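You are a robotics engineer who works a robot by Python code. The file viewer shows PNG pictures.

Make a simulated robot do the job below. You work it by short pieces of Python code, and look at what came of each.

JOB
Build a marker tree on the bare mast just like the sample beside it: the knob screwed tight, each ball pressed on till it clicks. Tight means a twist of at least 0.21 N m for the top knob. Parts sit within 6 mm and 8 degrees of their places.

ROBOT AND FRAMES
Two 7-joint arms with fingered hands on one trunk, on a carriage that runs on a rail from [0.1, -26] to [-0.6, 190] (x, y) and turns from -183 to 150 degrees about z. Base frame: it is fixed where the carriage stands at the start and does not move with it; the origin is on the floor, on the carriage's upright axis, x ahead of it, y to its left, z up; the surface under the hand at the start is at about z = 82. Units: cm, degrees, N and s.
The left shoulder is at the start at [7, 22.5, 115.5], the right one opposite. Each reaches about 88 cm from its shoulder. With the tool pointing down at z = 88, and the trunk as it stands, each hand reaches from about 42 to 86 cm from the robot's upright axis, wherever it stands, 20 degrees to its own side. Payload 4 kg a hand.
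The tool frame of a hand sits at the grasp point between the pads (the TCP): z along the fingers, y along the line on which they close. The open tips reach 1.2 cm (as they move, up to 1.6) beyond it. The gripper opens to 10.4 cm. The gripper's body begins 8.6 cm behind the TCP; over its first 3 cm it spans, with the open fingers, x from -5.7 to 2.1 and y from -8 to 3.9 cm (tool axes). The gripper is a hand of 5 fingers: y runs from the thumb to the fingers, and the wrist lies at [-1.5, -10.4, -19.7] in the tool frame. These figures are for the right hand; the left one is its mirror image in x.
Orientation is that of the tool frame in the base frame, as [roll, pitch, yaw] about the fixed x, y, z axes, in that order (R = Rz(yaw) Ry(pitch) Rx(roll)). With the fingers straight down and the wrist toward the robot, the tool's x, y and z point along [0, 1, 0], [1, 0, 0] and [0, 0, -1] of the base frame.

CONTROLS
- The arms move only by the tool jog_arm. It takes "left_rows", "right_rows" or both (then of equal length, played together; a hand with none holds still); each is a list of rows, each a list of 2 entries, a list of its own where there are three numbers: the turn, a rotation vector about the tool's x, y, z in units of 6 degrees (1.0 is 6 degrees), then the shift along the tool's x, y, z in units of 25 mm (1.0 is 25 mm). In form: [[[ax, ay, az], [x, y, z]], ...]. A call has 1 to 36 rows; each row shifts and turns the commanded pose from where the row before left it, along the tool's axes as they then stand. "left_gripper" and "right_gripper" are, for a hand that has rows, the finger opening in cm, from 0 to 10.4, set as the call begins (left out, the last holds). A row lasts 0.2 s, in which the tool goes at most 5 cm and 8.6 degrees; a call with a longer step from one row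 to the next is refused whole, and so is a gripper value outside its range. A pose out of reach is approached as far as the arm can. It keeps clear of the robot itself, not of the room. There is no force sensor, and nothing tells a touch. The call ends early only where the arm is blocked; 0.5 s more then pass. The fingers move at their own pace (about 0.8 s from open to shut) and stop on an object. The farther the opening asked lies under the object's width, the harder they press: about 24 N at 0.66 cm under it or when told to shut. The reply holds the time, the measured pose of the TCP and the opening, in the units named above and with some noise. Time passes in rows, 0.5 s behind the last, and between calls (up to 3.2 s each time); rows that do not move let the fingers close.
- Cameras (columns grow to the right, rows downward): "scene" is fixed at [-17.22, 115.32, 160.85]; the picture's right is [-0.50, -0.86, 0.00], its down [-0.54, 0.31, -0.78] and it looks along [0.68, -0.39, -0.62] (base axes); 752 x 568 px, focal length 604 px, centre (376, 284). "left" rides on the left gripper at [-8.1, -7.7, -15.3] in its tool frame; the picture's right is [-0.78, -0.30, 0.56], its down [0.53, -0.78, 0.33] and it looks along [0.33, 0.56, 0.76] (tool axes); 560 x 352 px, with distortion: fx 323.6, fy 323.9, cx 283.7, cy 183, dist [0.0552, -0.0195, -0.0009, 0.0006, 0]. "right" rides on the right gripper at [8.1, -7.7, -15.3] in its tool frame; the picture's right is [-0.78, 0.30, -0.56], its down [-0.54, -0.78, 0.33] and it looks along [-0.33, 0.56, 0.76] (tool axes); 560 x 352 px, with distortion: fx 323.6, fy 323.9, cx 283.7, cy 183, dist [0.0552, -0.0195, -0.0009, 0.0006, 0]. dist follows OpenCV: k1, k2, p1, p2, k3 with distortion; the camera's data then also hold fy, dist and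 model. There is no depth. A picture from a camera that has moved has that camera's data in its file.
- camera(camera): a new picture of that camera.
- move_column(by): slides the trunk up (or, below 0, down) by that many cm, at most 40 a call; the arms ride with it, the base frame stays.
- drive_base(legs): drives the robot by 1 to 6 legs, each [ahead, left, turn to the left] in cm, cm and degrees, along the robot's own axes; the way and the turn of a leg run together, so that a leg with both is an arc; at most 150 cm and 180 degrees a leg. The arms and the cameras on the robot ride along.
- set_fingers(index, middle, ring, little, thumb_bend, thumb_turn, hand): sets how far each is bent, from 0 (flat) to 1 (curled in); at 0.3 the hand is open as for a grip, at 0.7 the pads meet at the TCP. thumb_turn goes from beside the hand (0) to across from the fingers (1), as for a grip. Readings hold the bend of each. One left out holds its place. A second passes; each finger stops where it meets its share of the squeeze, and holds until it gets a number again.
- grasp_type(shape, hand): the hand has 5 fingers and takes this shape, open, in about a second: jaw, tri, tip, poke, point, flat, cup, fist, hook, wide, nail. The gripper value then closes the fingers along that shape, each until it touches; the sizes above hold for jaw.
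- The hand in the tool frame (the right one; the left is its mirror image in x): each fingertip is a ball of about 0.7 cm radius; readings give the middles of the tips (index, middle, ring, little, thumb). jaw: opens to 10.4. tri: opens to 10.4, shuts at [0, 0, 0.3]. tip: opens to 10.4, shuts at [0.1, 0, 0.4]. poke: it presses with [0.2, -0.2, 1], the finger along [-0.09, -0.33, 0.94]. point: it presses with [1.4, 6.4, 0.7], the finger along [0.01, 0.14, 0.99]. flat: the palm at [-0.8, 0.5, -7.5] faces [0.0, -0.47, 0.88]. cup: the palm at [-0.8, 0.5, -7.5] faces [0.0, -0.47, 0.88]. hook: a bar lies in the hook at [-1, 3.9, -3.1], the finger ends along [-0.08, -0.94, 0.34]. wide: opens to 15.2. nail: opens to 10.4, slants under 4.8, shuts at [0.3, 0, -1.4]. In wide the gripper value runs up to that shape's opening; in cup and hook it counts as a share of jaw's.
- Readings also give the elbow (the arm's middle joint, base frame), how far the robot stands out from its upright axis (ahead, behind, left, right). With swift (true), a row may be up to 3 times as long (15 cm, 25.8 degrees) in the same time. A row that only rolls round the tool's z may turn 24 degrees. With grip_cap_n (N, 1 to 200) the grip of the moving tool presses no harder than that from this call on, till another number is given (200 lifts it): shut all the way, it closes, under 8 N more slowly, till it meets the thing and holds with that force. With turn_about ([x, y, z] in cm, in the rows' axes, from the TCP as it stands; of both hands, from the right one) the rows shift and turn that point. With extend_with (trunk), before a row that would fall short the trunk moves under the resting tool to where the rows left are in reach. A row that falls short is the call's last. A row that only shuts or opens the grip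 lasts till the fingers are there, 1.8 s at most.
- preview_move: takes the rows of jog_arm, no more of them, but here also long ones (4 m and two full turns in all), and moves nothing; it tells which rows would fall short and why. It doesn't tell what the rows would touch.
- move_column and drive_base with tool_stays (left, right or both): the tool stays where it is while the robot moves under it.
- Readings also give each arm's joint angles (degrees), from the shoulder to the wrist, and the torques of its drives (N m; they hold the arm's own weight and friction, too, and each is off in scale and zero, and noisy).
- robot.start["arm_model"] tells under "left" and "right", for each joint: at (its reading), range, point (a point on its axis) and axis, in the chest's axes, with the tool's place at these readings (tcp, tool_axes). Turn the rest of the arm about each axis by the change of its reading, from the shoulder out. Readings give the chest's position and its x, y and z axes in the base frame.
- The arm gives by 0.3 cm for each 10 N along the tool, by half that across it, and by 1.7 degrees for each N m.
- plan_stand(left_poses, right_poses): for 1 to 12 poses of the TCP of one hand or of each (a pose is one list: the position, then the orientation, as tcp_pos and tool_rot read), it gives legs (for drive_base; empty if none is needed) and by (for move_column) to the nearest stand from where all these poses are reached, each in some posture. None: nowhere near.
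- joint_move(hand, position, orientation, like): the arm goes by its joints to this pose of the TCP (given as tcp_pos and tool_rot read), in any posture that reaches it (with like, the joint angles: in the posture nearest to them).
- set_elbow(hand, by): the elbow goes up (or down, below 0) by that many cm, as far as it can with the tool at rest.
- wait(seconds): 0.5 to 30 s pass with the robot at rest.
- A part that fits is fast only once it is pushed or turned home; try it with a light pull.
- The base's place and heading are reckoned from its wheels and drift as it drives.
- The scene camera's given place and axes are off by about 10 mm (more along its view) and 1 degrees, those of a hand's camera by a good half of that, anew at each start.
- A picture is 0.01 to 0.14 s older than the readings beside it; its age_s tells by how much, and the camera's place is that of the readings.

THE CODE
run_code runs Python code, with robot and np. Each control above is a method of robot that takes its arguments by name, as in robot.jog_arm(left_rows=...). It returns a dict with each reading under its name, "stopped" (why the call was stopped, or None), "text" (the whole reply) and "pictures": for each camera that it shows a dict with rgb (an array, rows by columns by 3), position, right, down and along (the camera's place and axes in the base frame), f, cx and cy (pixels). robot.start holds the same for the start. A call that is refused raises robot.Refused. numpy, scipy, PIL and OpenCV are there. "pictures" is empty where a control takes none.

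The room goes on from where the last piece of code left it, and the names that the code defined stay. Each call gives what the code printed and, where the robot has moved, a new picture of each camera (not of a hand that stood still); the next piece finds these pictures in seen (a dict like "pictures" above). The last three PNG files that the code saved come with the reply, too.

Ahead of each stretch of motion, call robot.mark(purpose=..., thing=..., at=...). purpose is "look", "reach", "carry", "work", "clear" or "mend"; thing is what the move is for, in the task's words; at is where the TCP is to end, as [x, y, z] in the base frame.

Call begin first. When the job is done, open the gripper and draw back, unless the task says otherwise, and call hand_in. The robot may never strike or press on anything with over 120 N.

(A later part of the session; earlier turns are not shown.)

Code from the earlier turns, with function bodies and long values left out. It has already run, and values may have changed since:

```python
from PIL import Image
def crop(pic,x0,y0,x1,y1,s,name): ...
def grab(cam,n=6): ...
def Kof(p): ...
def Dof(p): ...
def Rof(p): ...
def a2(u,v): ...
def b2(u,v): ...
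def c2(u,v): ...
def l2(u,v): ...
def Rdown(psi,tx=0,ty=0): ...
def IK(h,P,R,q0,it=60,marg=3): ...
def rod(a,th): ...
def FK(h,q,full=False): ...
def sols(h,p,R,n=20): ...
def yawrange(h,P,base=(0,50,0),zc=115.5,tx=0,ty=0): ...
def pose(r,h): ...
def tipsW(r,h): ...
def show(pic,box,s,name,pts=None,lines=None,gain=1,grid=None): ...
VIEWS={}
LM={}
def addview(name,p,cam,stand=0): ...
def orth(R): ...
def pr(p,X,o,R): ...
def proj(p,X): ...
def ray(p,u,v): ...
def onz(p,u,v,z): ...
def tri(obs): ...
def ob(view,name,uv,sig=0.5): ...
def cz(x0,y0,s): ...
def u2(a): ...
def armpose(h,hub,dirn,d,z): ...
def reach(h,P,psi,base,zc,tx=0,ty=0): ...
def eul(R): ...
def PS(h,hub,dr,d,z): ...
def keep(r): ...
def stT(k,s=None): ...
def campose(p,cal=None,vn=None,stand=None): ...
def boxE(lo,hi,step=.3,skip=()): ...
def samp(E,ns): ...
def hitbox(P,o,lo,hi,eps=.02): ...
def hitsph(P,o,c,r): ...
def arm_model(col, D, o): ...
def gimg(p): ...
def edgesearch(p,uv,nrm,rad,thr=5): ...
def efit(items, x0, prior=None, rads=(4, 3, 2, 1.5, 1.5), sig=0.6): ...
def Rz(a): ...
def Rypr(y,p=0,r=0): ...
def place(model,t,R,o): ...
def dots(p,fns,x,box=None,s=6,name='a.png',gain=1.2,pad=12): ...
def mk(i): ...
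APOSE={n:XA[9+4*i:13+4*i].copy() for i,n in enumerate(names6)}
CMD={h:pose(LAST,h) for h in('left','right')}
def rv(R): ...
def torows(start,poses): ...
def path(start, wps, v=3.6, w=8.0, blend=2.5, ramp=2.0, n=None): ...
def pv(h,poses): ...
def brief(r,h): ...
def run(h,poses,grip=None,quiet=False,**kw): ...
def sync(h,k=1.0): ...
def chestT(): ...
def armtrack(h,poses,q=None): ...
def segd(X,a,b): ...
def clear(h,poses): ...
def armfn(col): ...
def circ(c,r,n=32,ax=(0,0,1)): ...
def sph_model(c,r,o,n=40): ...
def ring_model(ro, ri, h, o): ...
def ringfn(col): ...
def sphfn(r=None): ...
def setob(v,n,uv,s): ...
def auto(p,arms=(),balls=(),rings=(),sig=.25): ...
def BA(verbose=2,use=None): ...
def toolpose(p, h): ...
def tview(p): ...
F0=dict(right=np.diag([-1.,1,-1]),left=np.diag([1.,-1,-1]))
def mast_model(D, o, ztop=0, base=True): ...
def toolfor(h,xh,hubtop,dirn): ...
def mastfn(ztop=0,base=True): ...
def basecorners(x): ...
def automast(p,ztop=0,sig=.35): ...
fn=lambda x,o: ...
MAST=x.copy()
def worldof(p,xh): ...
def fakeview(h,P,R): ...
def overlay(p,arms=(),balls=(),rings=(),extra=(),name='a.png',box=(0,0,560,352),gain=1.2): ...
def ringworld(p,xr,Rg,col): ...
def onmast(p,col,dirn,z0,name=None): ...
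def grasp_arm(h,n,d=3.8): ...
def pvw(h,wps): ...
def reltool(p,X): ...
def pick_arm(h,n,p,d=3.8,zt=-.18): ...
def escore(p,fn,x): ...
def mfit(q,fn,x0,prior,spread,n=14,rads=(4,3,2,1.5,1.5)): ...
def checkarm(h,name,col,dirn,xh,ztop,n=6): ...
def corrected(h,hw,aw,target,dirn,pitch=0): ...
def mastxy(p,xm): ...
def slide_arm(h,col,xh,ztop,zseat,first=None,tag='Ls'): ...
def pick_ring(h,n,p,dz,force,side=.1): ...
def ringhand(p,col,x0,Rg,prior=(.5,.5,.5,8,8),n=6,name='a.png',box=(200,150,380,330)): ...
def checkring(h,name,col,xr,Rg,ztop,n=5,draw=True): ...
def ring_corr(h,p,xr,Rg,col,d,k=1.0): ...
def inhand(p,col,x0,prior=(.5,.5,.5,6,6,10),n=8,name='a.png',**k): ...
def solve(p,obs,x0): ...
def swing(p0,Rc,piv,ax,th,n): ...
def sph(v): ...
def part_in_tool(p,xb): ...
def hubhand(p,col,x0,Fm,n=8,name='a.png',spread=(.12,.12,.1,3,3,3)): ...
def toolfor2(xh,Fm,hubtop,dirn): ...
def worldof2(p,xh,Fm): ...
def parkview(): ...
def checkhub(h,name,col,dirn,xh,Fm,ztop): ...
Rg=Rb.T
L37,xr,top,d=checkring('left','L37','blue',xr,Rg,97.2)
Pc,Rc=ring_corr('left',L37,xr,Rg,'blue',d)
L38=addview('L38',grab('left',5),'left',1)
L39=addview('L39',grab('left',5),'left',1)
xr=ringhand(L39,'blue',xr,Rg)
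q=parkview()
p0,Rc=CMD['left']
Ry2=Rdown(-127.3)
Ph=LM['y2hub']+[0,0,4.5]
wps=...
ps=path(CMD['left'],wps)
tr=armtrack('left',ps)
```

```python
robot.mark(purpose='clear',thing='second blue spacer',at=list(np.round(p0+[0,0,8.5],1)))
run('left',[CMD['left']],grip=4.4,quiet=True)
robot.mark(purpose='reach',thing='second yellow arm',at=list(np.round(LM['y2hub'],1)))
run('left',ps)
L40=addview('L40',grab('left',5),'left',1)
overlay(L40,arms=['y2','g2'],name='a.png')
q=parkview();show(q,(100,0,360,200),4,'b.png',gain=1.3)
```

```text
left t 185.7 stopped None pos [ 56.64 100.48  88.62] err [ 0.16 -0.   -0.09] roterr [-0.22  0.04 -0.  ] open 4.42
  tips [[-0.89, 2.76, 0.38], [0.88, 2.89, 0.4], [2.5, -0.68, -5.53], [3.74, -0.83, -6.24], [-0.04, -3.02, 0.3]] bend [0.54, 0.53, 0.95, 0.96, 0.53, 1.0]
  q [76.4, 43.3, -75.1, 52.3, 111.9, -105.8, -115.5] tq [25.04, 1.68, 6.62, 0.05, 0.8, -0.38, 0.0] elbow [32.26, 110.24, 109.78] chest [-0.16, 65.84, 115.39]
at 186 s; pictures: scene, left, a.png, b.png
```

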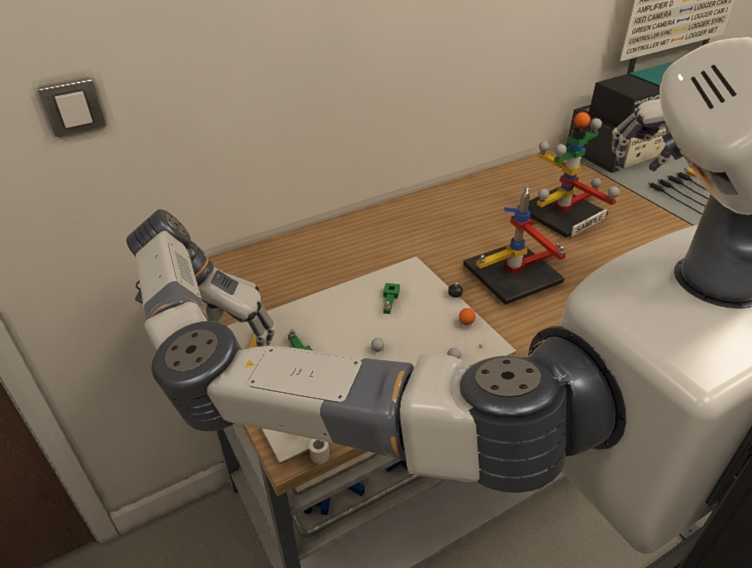

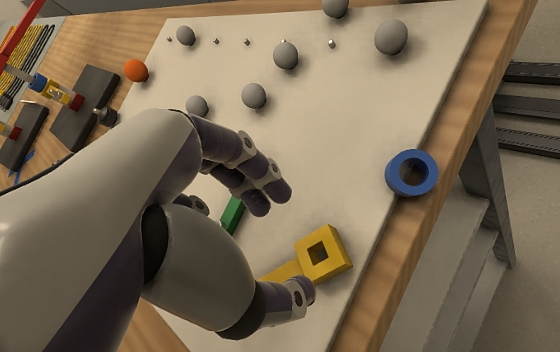

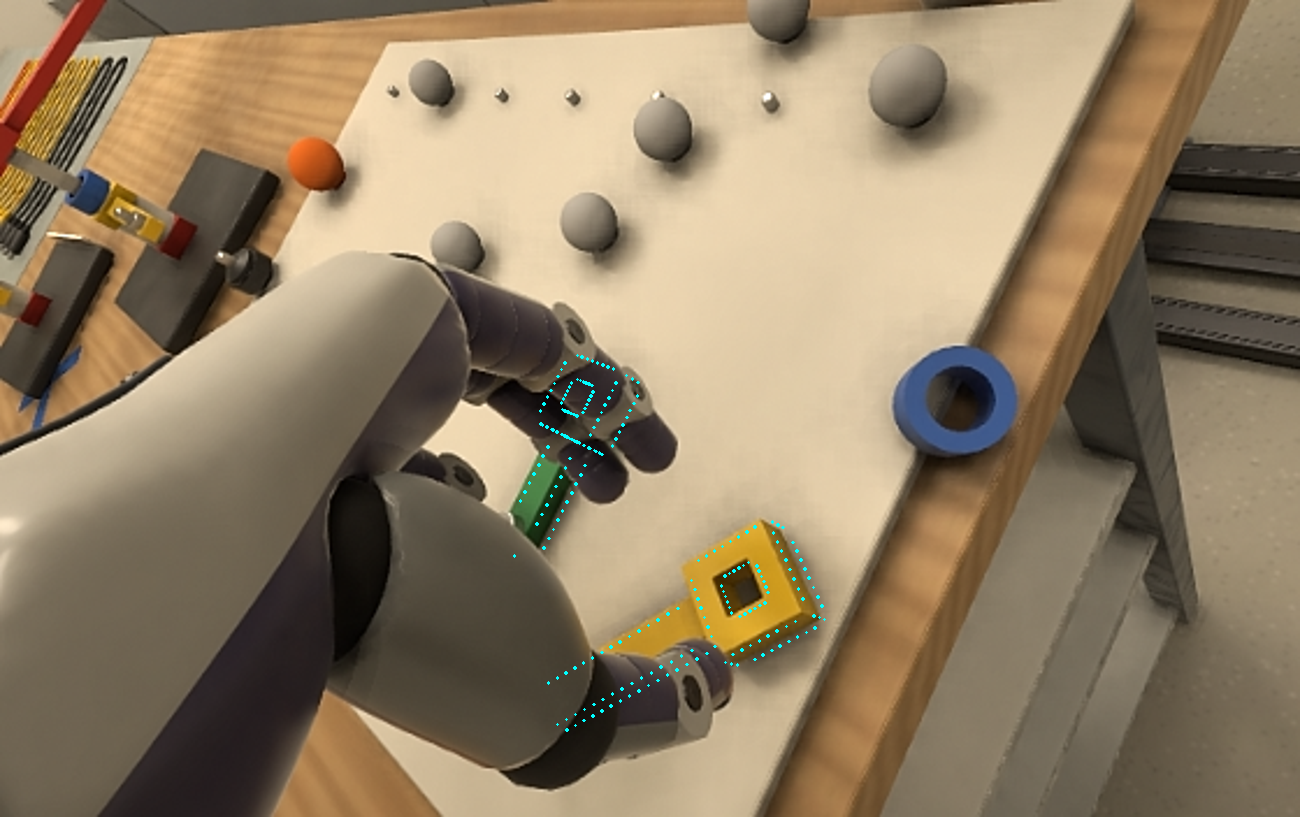

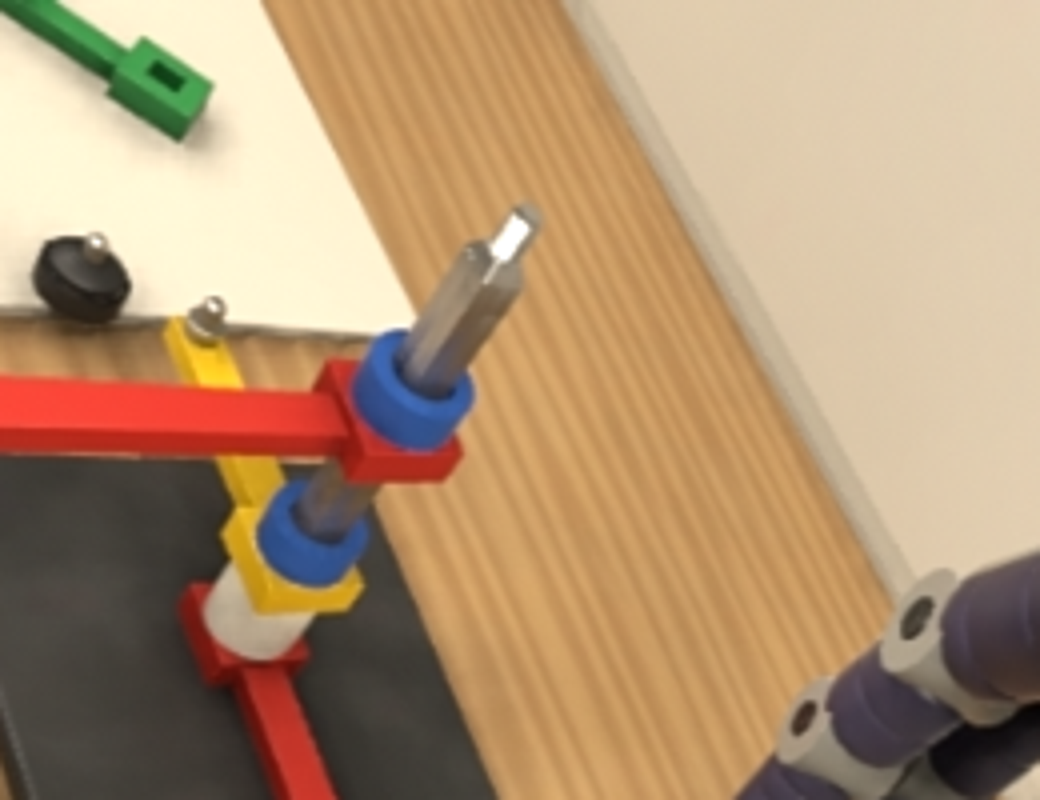

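```python
auto(L40,arms=['y2'],balls=['ball2','ball3','ball5','orange'])
BA(1)
overlay(L40,arms=['y2'],balls=['ball1','ball2','ball3','ball4','ball5','orange'],name='a.png')
X=onz(L40,414,170,83.8);print(X)
S40=addview('S40',grab('scene',6),'scene',1)
for n in ['L1','R2','L10','S0','L40']:
    print(n,proj(VIEWS[n],X))
show(L40,(370,130,460,215),12,'b.png',gain=1.3)
```

```text
L40 [('y2', 0.14, 103.0, -37.4), ('ball2', 0.14, 44.0, 1.18), ('ball3', 0.17, 44.0, 1.18), ('ball5', 0.18, 43.0, 1.19), ('orange', 0.16, 44.0, 1.57)]
{'scene': array([-0.31,  0.5 , -1.  ,  0.86,  0.67, -0.15]), 'left': array([ 0.13,  0.22,  0.14,  0.28, -0.07,  0.13]), 'right': array([-0.55, -0.11,  0.5 , -0.77, -0.02, -0.07])} {0: array([0.04, 0.01, 0.01]), 1: array([0., 0., 0.])} cost 78.9 537
sd [0.14 0.16 0.1  0.09 0.07 0.05 0.04 0.05 0.05 0.07 0.07 0.06 0.05 0.05 0.05 0.09 0.08 0.06 0.08 0.1  0.1 ]
[('S0', 'tr0', [1.0, -0.2]), ('L0', 'tl2', [-0.8, -1.5]), ('R0', 'tr0', [-0.3, 1.0]), ('R0', 'tr2', [0.3, 1.8]), ('R2', 'tr0_2', [-1.2, 0.4])]
[ 49.08 103.84  83.8 ]
L1 [[378.91 166.34]]
R2 [[261.46  25.53]]
L10 [[236.37  59.4 ]]
S0 [[241.9  400.15]]
L40 [[414. 170.]]
at 186 s; pictures: a.png, b.png
```

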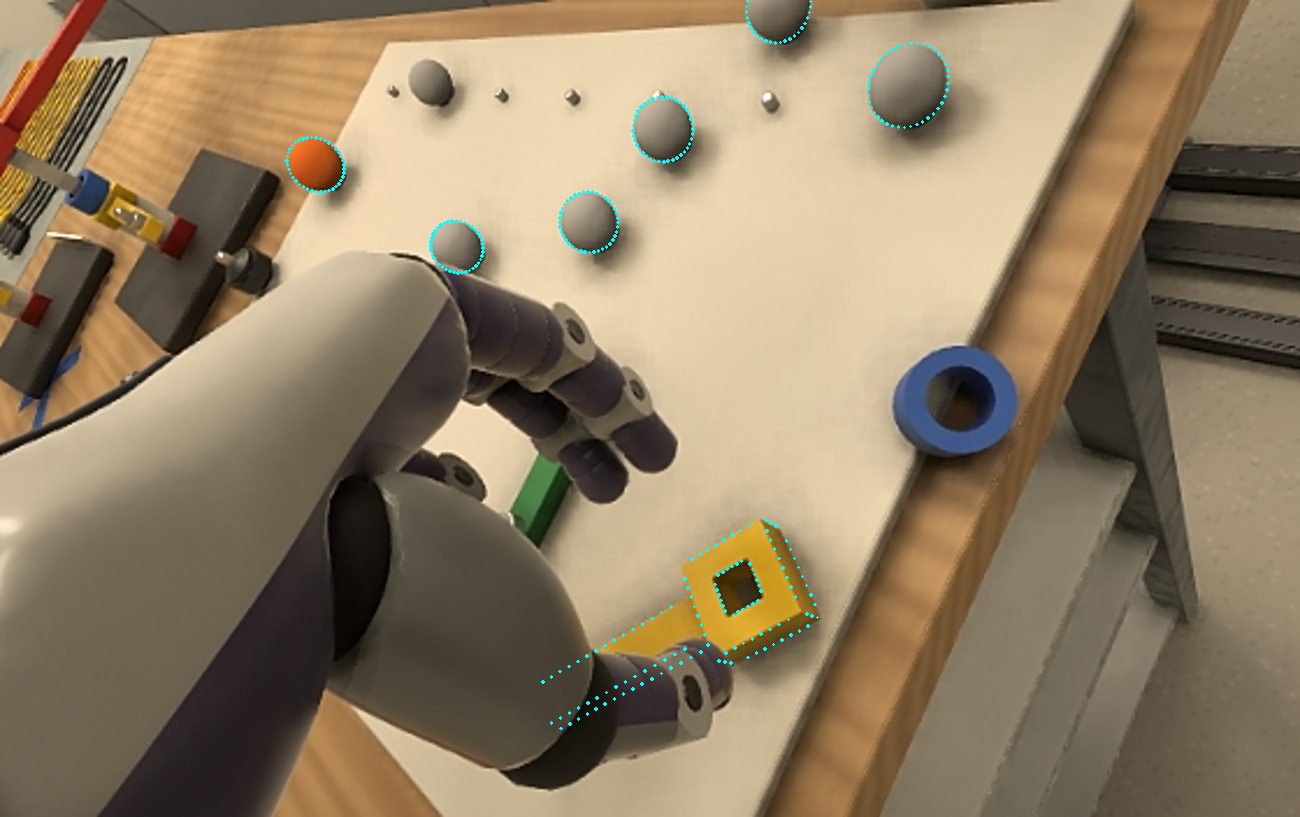

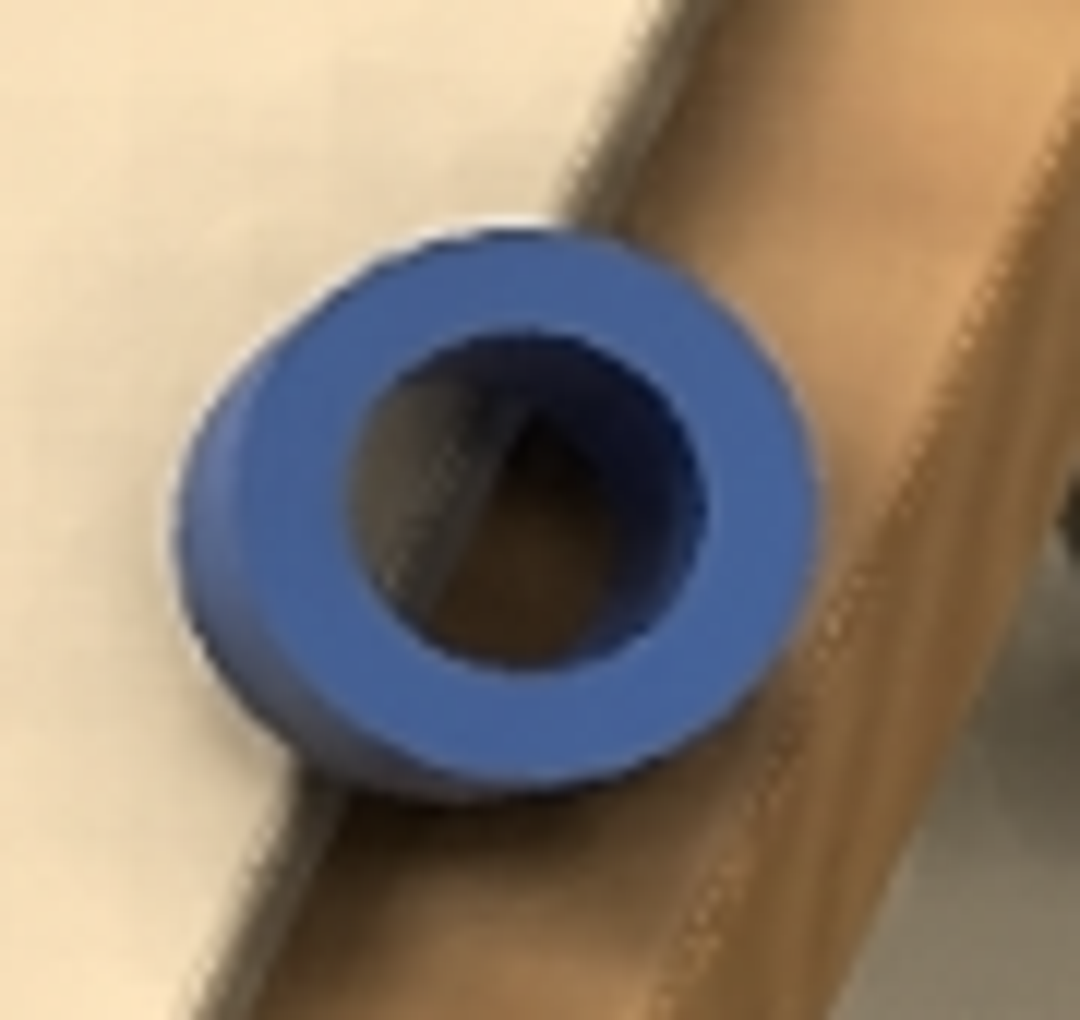

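```python
best=None
for roll in (-25,-35,-45):
    x=efit([(L40,ringfn('blue'))],np.r_[49.1,103.85,83.75,0,roll],prior=[.5,.5,.5,10,15]);print(x,efit.rms,efit.n)
xb3=efit([(VIEWS[n],ringfn('blue')) for n in ['L40','L1','R2','L10']],x,prior=[.5,.5,.5,10,15]);print(xb3,efit.sd,efit.rms,efit.n)
ims=[dots(VIEWS[n],[ringfn('blue')],xb3,name=None,s=9,pad=14) for n in ['L40','L1','R2','L10']]
W=sum(i.width for i in ims);H=max(i.height for i in ims);im=Image.new('RGB',(W,H));u=0
for i in ims: im.paste(i,(u,0));u+=i.width
im.save('a.png')
X6=onz(L40,185.5,35.5,83.97);print(X6)
LM['ball6']=X6
for n,p in VIEWS.items():
    if p['cam']=='scene':continue
    u=proj(p,X6)[0]
    if 10<u[0]<550 and 10<u[1]<342: print(n,np.round(u),end='; ')
```

```text
[ 49.21 103.87  83.92  -0.12 -32.99] 0.13041642371805248 99
[ 49.21 103.87  83.92  -0.09 -33.01] 0.12839189128239353 99
[ 49.21 103.87  83.91  -0.05 -33.05] 0.1261555228340154 99
[ 49.22 103.89  83.96  -0.15 -33.05] [0.01 0.01 0.01 0.56 0.56] 0.20048646826795619 378
[39.95 68.15 83.97]
L0 [238. 317.]; L14 [ 66. 315.]; L15 [ 61. 314.]; L33 [396. 259.]; L40 [186.  36.];
at 186 s; pictures: none, as the robot has not moved
```

```python
def pick_hub(h,n,p,zt=-.2,force=18,dx=0):
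    xt,A=reltool(p,LM[n+'hub']);p0,Rc=CMD[h]
    dv=A@(xt-np.array([dx,0,zt]));Pg=p0+dv;print('move',dv,'to',Pg)
    run(h,path(CMD[h],[(Pg+[0,0,1.6],Rc,.5),(Pg,Rc,.2)]))
    run(h,[CMD[h]],grip=0,grip_cap_n=force)
    return Pg
Pg=pick_hub('left','y2',L40,zt=-.15)
L41=addview('L41',grab('left',5),'left',1)
xh=hubhand(L41,'yellow',np.r_[0,0,-.15,0,0,0],F0['left']);print(worldof2(L41,xh,F0['left']))
```

```text
move [ 0.09  0.14 -4.54] to [ 56.57 100.62  84.17]
left t 187.2 stopped None pos [ 56.63 100.5   84.1 ] err [ 0.06 -0.12 -0.07] roterr [-0.08  0.06  0.1 ] open 4.42
  tips [[-0.89, 2.76, 0.38], [0.88, 2.89, 0.4], [2.5, -0.68, -5.53], [3.74, -0.83, -6.24], [-0.04, -3.02, 0.3]] bend [0.54, 0.53, 0.95, 0.96, 0.53, 1.0]
  q [72.4, 41.4, -74.9, 48.5, 110.0, -102.9, -119.5] tq [24.39, 2.06, 6.27, 0.02, 0.68, -0.47, 0.02] elbow [32.68, 109.38, 107.84] chest [-0.15, 65.84, 115.4]
left t 188.6 stopped None pos [ 56.64 100.51  84.11] err [ 0.07 -0.11 -0.06] roterr [-0.08  0.06  0.1 ] open 2.59
  tips [[-0.79, 1.92, 0.44], [0.9, 2.0, 0.5], [2.49, -0.73, -5.67], [3.57, -0.8, -6.34], [-0.17, -2.11, 0.28]] bend [0.61, 0.61, 0.96, 0.98, 0.6, 1.0]
  q [72.4, 41.4, -74.9, 48.5, 110.0, -102.9, -119.5] tq [25.08, 2.36, 6.47, 0.21, 0.78, -0.56, 0.03] elbow [32.68, 109.38, 107.84] chest [-0.14, 65.84, 115.4]
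in hand [ 0.06 -0.15 -0.01  0.32 -0.16  1.88] rms 0.16 86 58
(array([ 56.71, 100.55,  84.18]), array([-37.12,  -0.22,   1.58]))
at 189 s; pictures: scene, left, a.png
```

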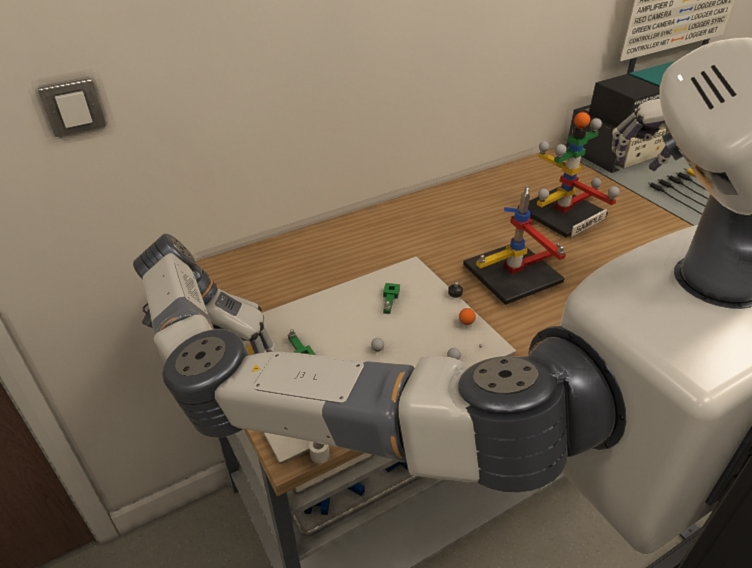

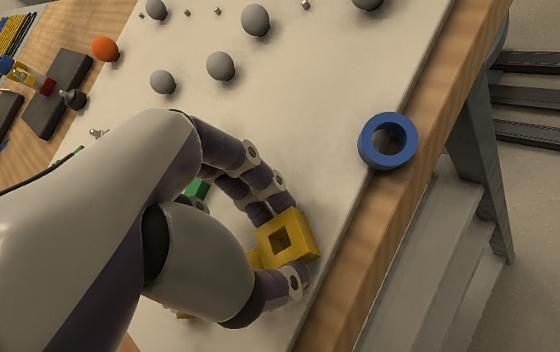

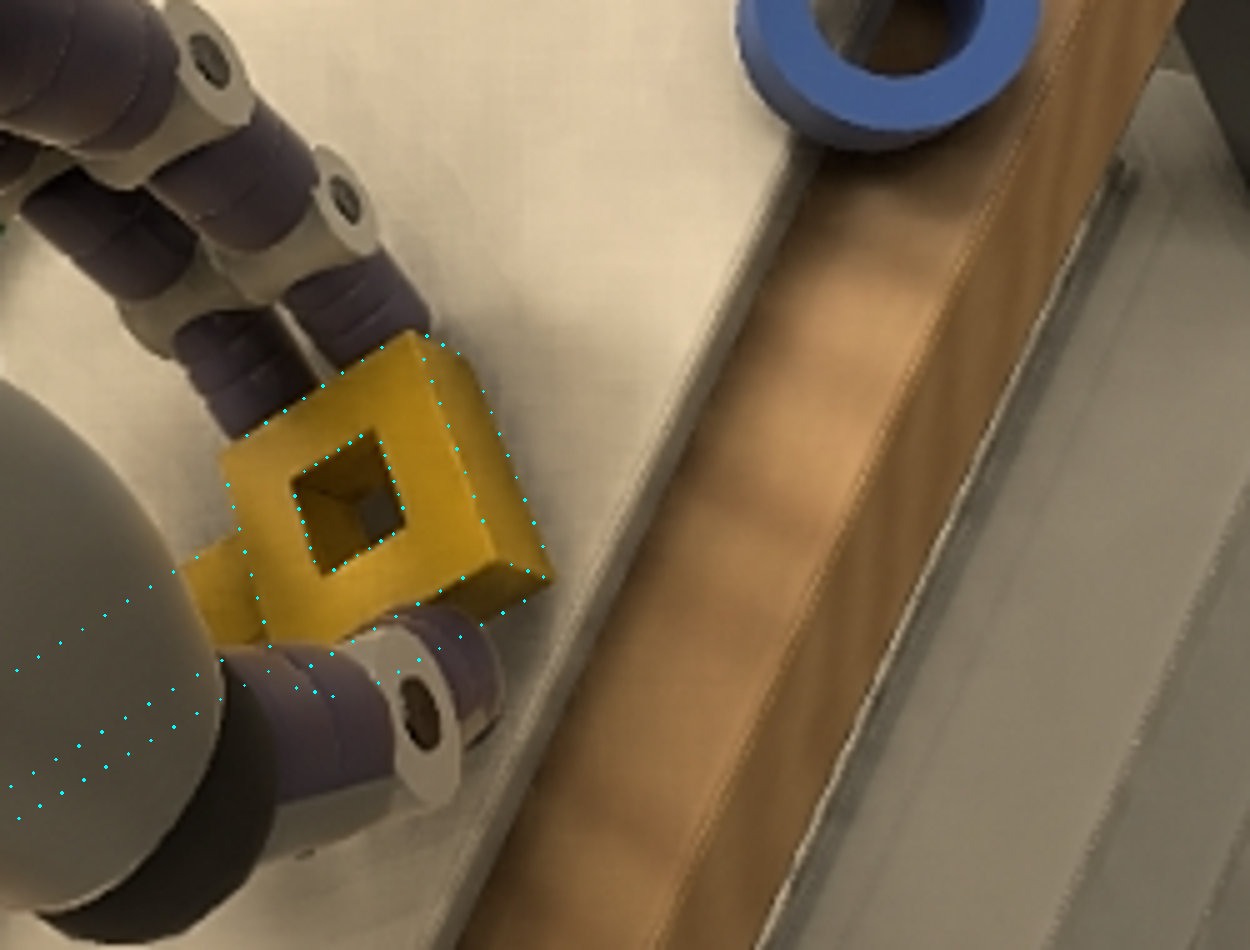

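```python
robot.mark(purpose='carry',thing='second yellow arm',at=[54.2,42.9,97.0])
p0,R0_=CMD['left'];Fm=F0['left']
Pm,Rm=toolfor2(np.r_[xh[:3],0,0,0],Fm,np.r_[MAST[0]+.1,MAST[1],106.3],MAST[3])
wps=[(p0+[0,0,2],R0_,.4),(p0+[0,-3,11],R0_),(Pm+[0,10,1.6],Rm),(Pm+[0,2,.5],Rm,.7),(Pm,Rm,.4)]
ps=path(CMD['left'],wps);clear('left',ps);pvw('left',wps+[(Pm-[0,0,9.5],Rm)])
run('left',ps)
L42,xh,hw,aw,mx=checkhub('left','L42','yellow',0,xh,Fm,97.4)
```

```text
arm axis clearance {'mast': np.float64(25.3), 's_top': np.float64(41.9), 's_gL': np.float64(40.5)} allok True q end [ 96. -12. -77.  50. 106. -71. -32.] elbow [ 39.55  79.69 119.11]
every row is in reach
left fingertips at the last pose, as now bent (base frame): [[53.3, 40.8, 96.3], [55.0, 40.8, 96.3], [56.7, 43.3, 102.4], [57.8, 43.4, 103.1], [54.1, 44.8, 96.4]]
left t 193.8 stopped None pos [ 54.19  42.74 106.2 ] err [ 0.02 -0.   -0.09] roterr [0.1  0.1  0.05] open 2.39
  tips [[-0.96, 1.81, 0.32], [0.75, 1.79, 0.39], [2.49, -0.42, -6.64], [3.76, -0.49, -7.09], [-0.17, -2.11, 0.28]] bend [0.62, 0.62, 1.0, 1.0, 0.6, 1.0]
  q [99.1, -11.0, -84.1, 49.9, 113.7, -67.3, -33.3] tq [25.95, 1.79, 7.06, -1.05, 0.35, 1.06, 0.11] elbow [39.25, 79.74, 120.98] chest [-0.14, 65.83, 115.4]
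in hand [ 0.09 -0.09  0.09  2.13  1.27  1.26] rms 0.12 83 61
hub [ 54.19  42.65 106.02] [-0.45  1.24  1.24] mast in this view [54.07 42.74 83.56 -2.41] 0.12 90
hub-mast [ 0.13 -0.1 ] dyaw 1.9961024614775909
right cam: hub [ 54.47  42.66 105.99  -0.83   1.09  -5.33] 40 mast [54.07 42.91 83.47 -2.2 ] hub-mast [ 0.43 -0.23]
at 194 s; pictures: scene, left, a.png, b.png
```

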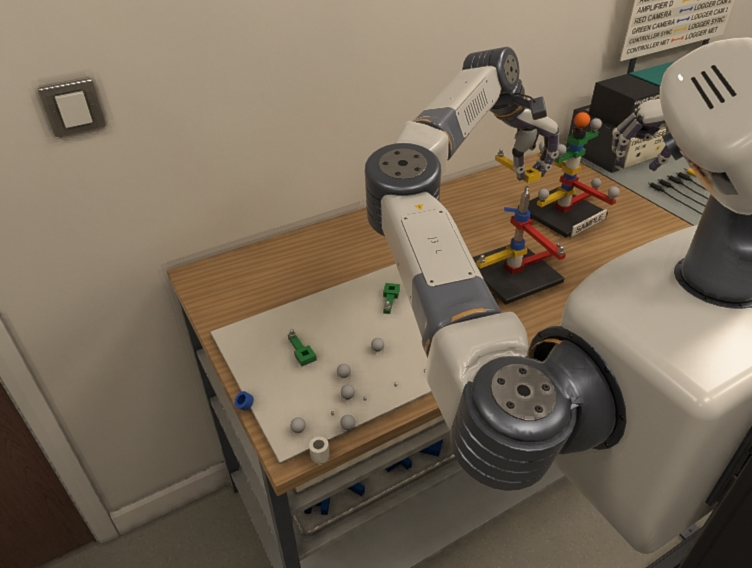

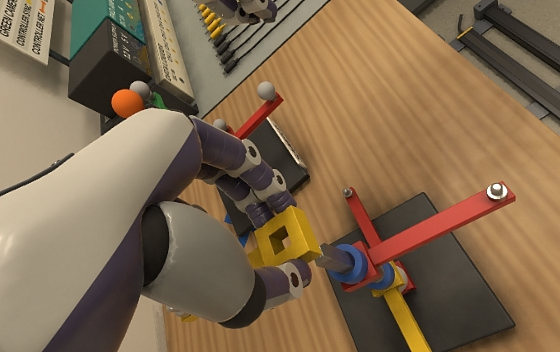

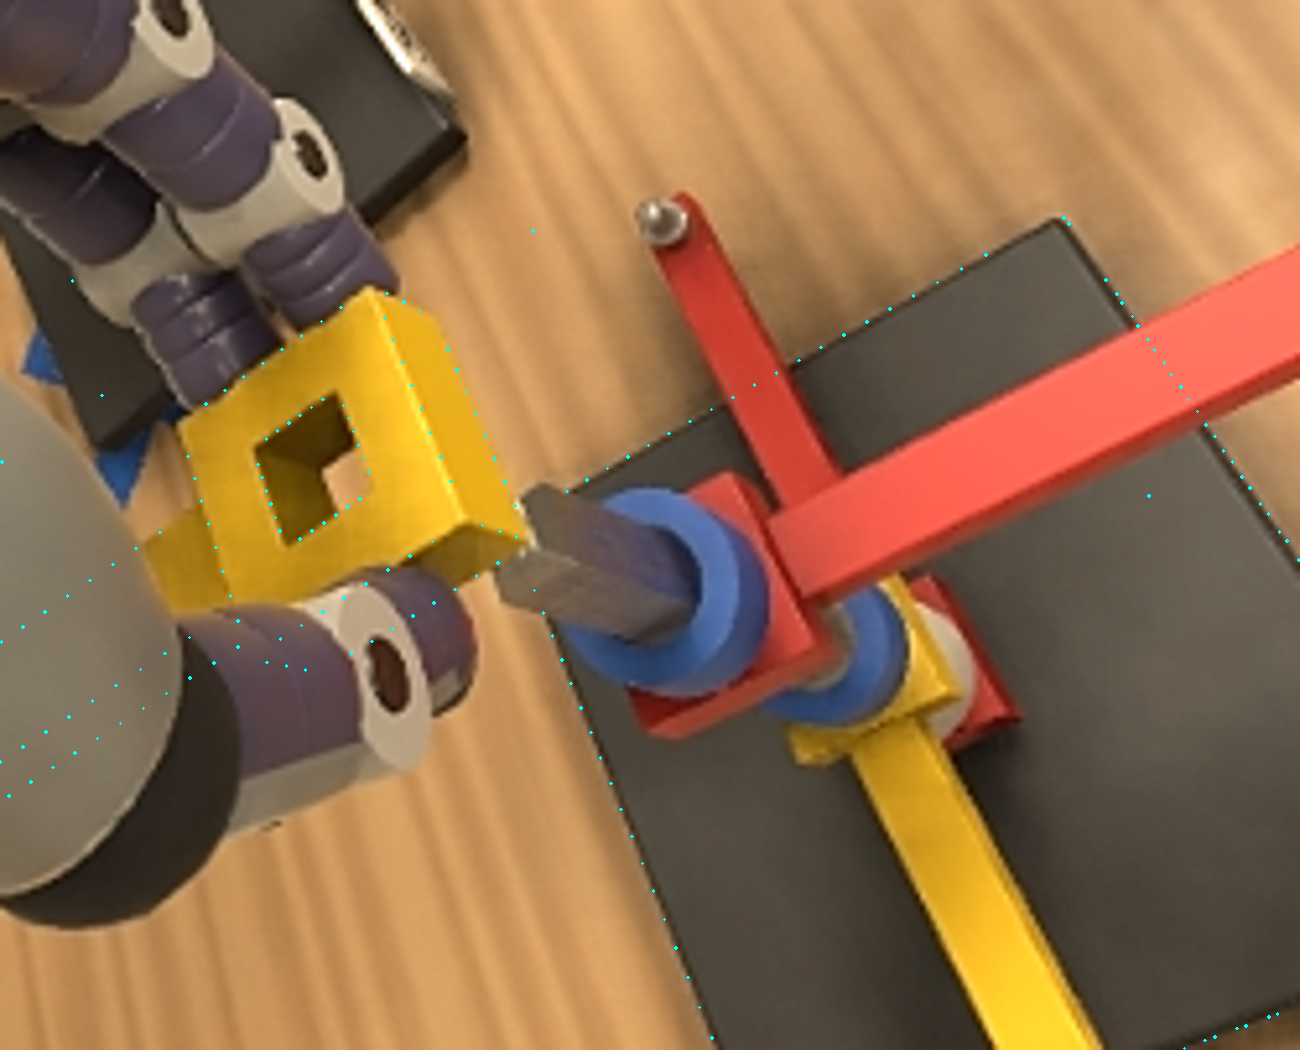

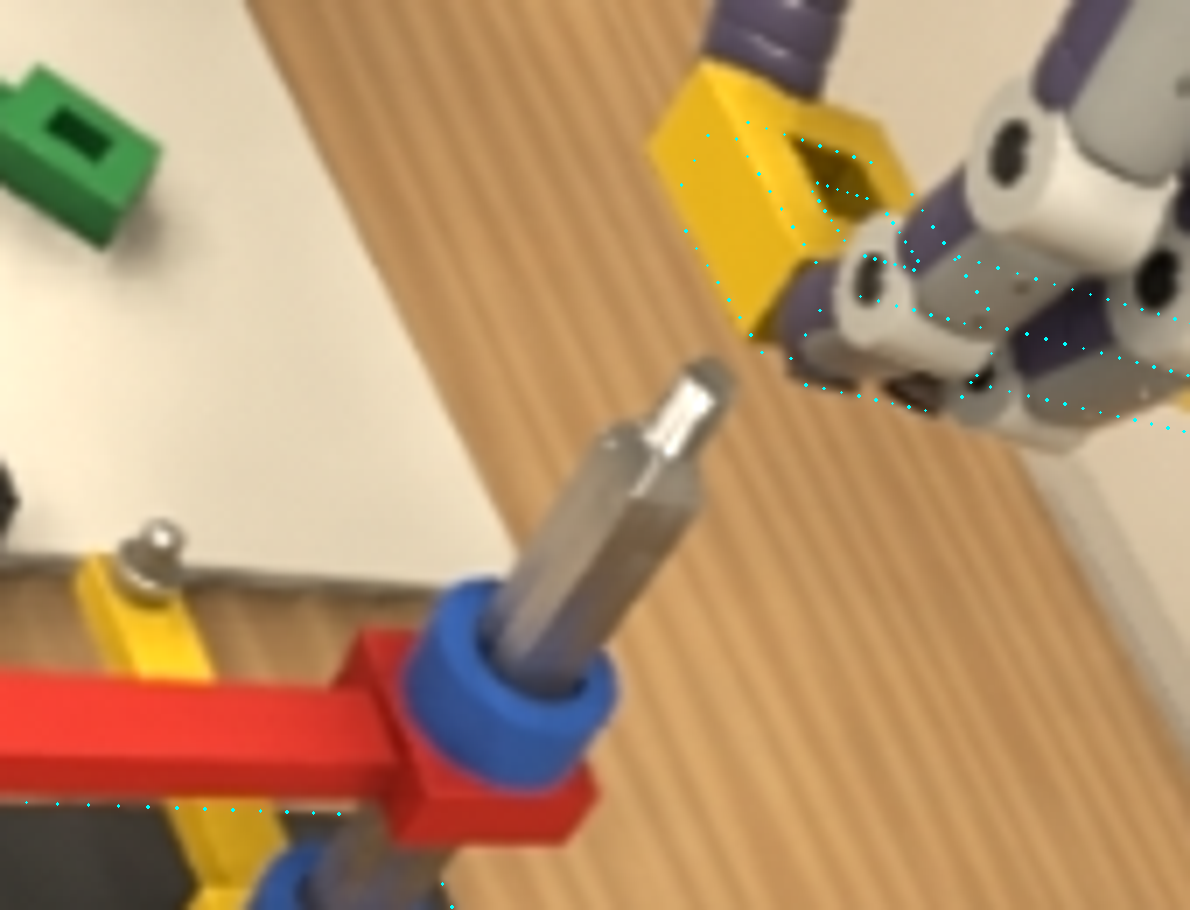

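```python
Pc,Rc=corrected('left',hw,aw,np.r_[mx+[-.03,0],103.1],MAST[3]);print(Pc,rv(Rc@CMD['left'][1].T))
run('left',path(CMD['left'],[(Pc+[0,0,1.8],Rc,.25),(Pc,Rc,.2)]))
L43,xh,hw,aw,mx=checkhub('left','L43','yellow',0,xh,Fm,97.4)
show(L43,(240,190,340,280),10,'c.png',gain=1.4)
```

```text
[ 54.01  42.85 103.36] [-1.27 -1.21 -1.98]
left t 195.4 stopped None pos [ 54.01  42.77 103.31] err [-0.   -0.08 -0.05] roterr [-0.01 -0.12 -0.08] open 2.4
  tips [[-0.96, 1.81, 0.32], [0.75, 1.79, 0.39], [2.49, -0.42, -6.64], [3.76, -0.49, -7.09], [-0.17, -2.11, 0.28]] bend [0.62, 0.62, 1.0, 1.0, 0.6, 1.0]
  q [95.6, -9.0, -84.5, 54.0, 111.6, -63.8, -35.1] tq [26.06, 1.14, 7.46, -0.71, 0.35, 1.1, 0.1] elbow [39.67, 80.93, 118.86] chest [-0.14, 65.84, 115.4]
in hand [ 0.07 -0.1   0.07  2.58  1.46  1.36] rms 0.14 83 58
hub [ 53.94  42.71 103.29] [-1.99  0.14 -0.18] mast in this view [53.94 42.74 83.64 -2.34] 0.14 83
hub-mast [-0.   -0.02] dyaw 0.458660007836329
right cam: hub [ 54.12  43.21 103.2   -2.22  -0.63  -1.44] 55 mast [54.06 42.9  83.46 -2.18] hub-mast [0.09 0.33]
at 195 s; pictures: scene, left, a.png, b.png, c.png
```

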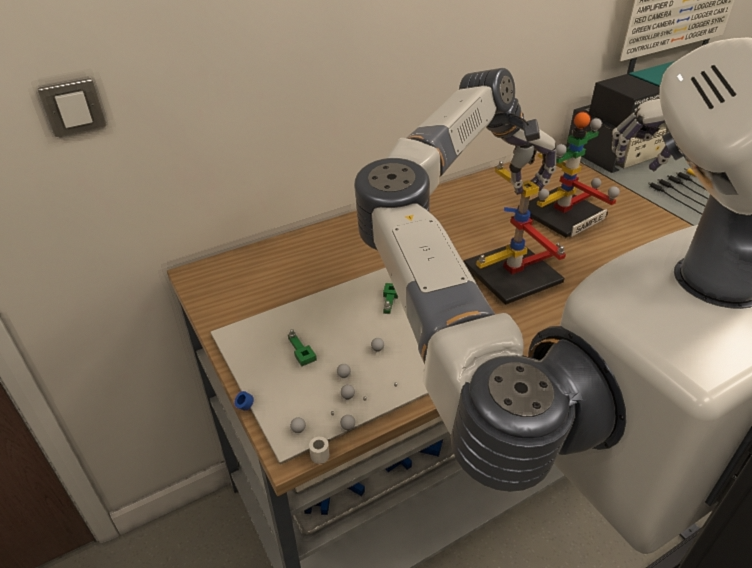

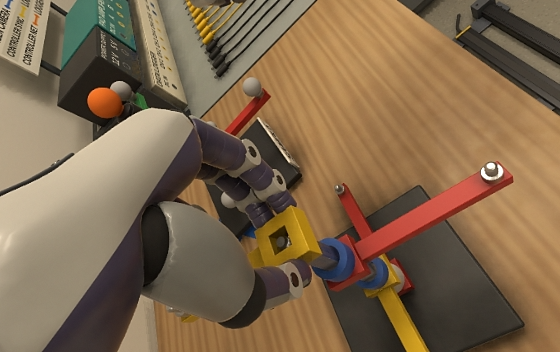

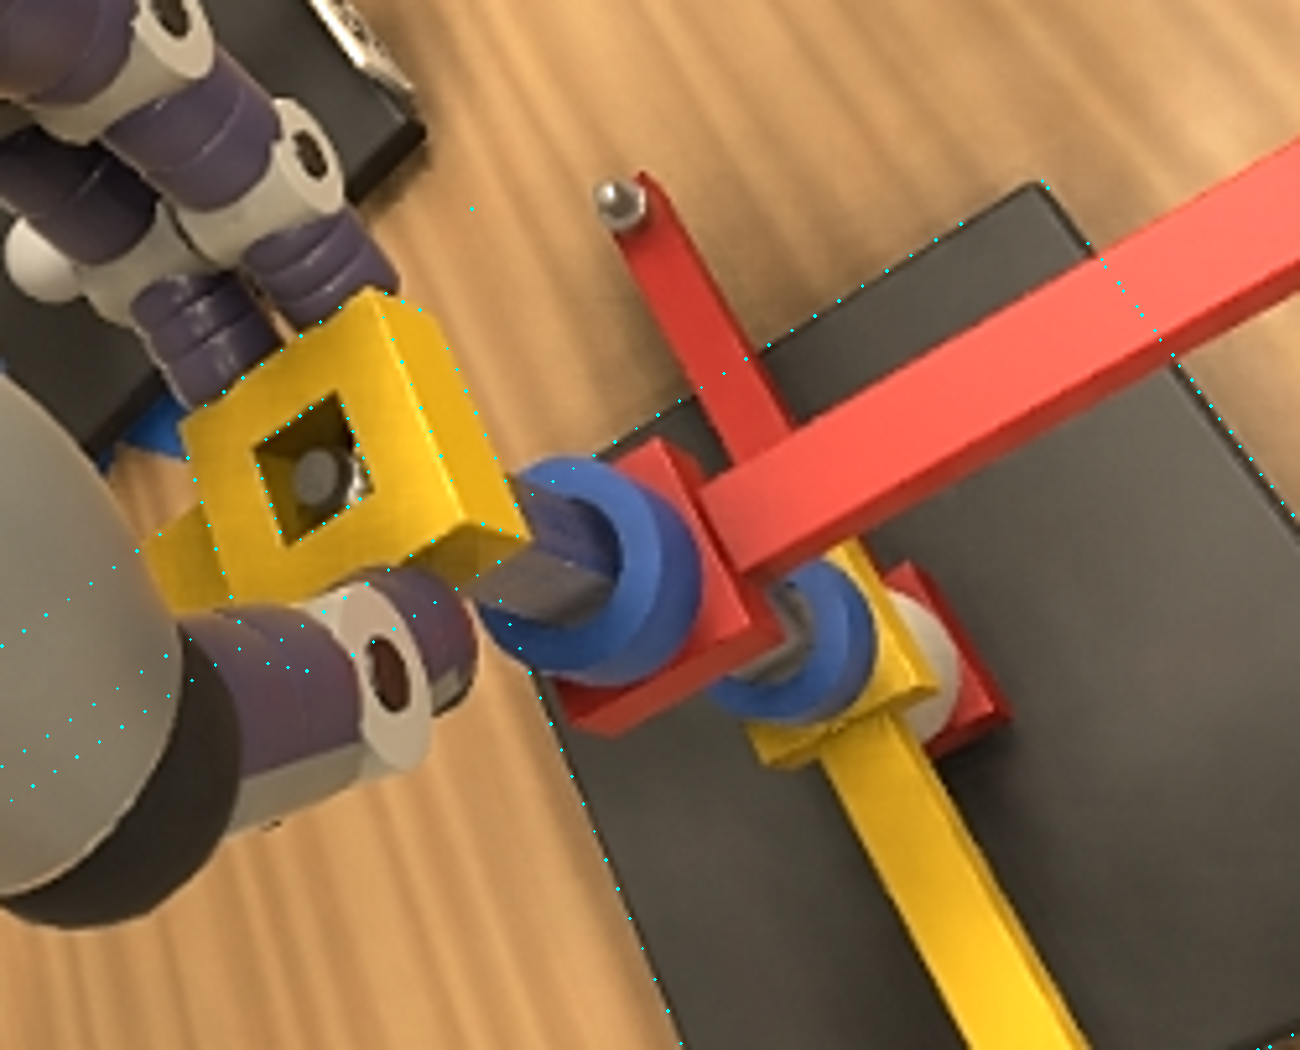

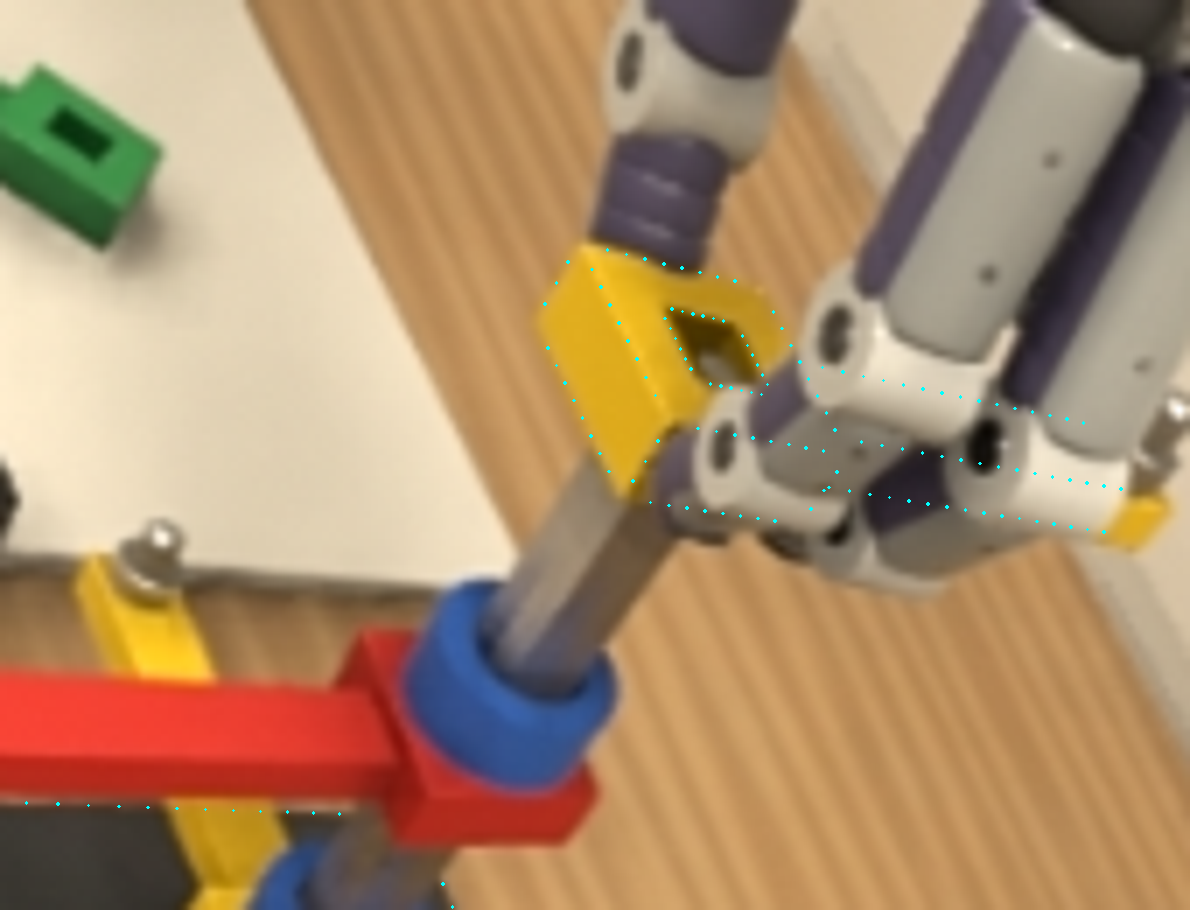

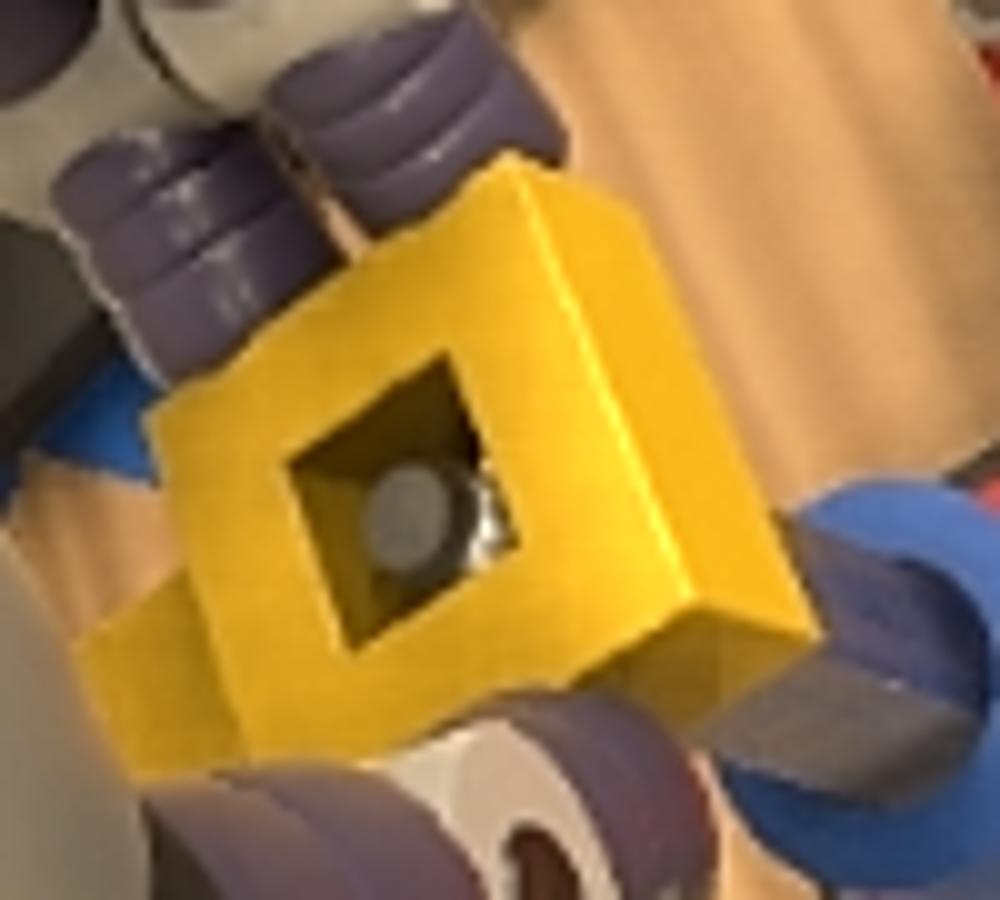

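```python
p0,Rc=CMD['left']
run('left',path(CMD['left'],[(p0+[0,0,-2.9],Rc,.13)]))
L44,xh,hw,aw,mx=checkhub('left','L44','yellow',0,xh,Fm,97.4)
```

```text
left t 197.5 stopped None pos [ 54.14  42.73 100.5 ] err [ 0.13 -0.12  0.04] roterr [-0.11 -0.11  0.02] open 2.37
  tips [[-0.96, 1.81, 0.32], [0.87, 1.86, 0.32], [2.49, -0.42, -6.64], [3.76, -0.49, -7.09], [-0.17, -2.11, 0.28]] bend [0.62, 0.62, 1.0, 1.0, 0.6, 1.0]
  q [93.0, -8.6, -86.3, 55.2, 110.5, -61.1, -35.6] tq [24.71, 0.28, 6.77, -0.03, 0.71, 0.06, 0.14] elbow [40.05, 81.15, 117.46] chest [-0.29, 65.78, 115.62]
in hand [ 0.07 -0.17 -0.07  1.78  0.23  0.71] rms 0.17 74 48
hub [ 54.15  42.83 100.55] [-2.8  -1.08 -0.88] mast in this view [54.07 42.82 83.57 -2.37] 0.1 77
hub-mast [0.08 0.02] dyaw -0.3540124398935802
right cam: hub [ 53.42  42.23 101.22  -5.31  -1.83  -3.85] 48 mast [54.1  42.95 83.42 -2.27] hub-mast [-0.64 -0.68]
at 197 s; pictures: scene, left, a.png, b.png
```

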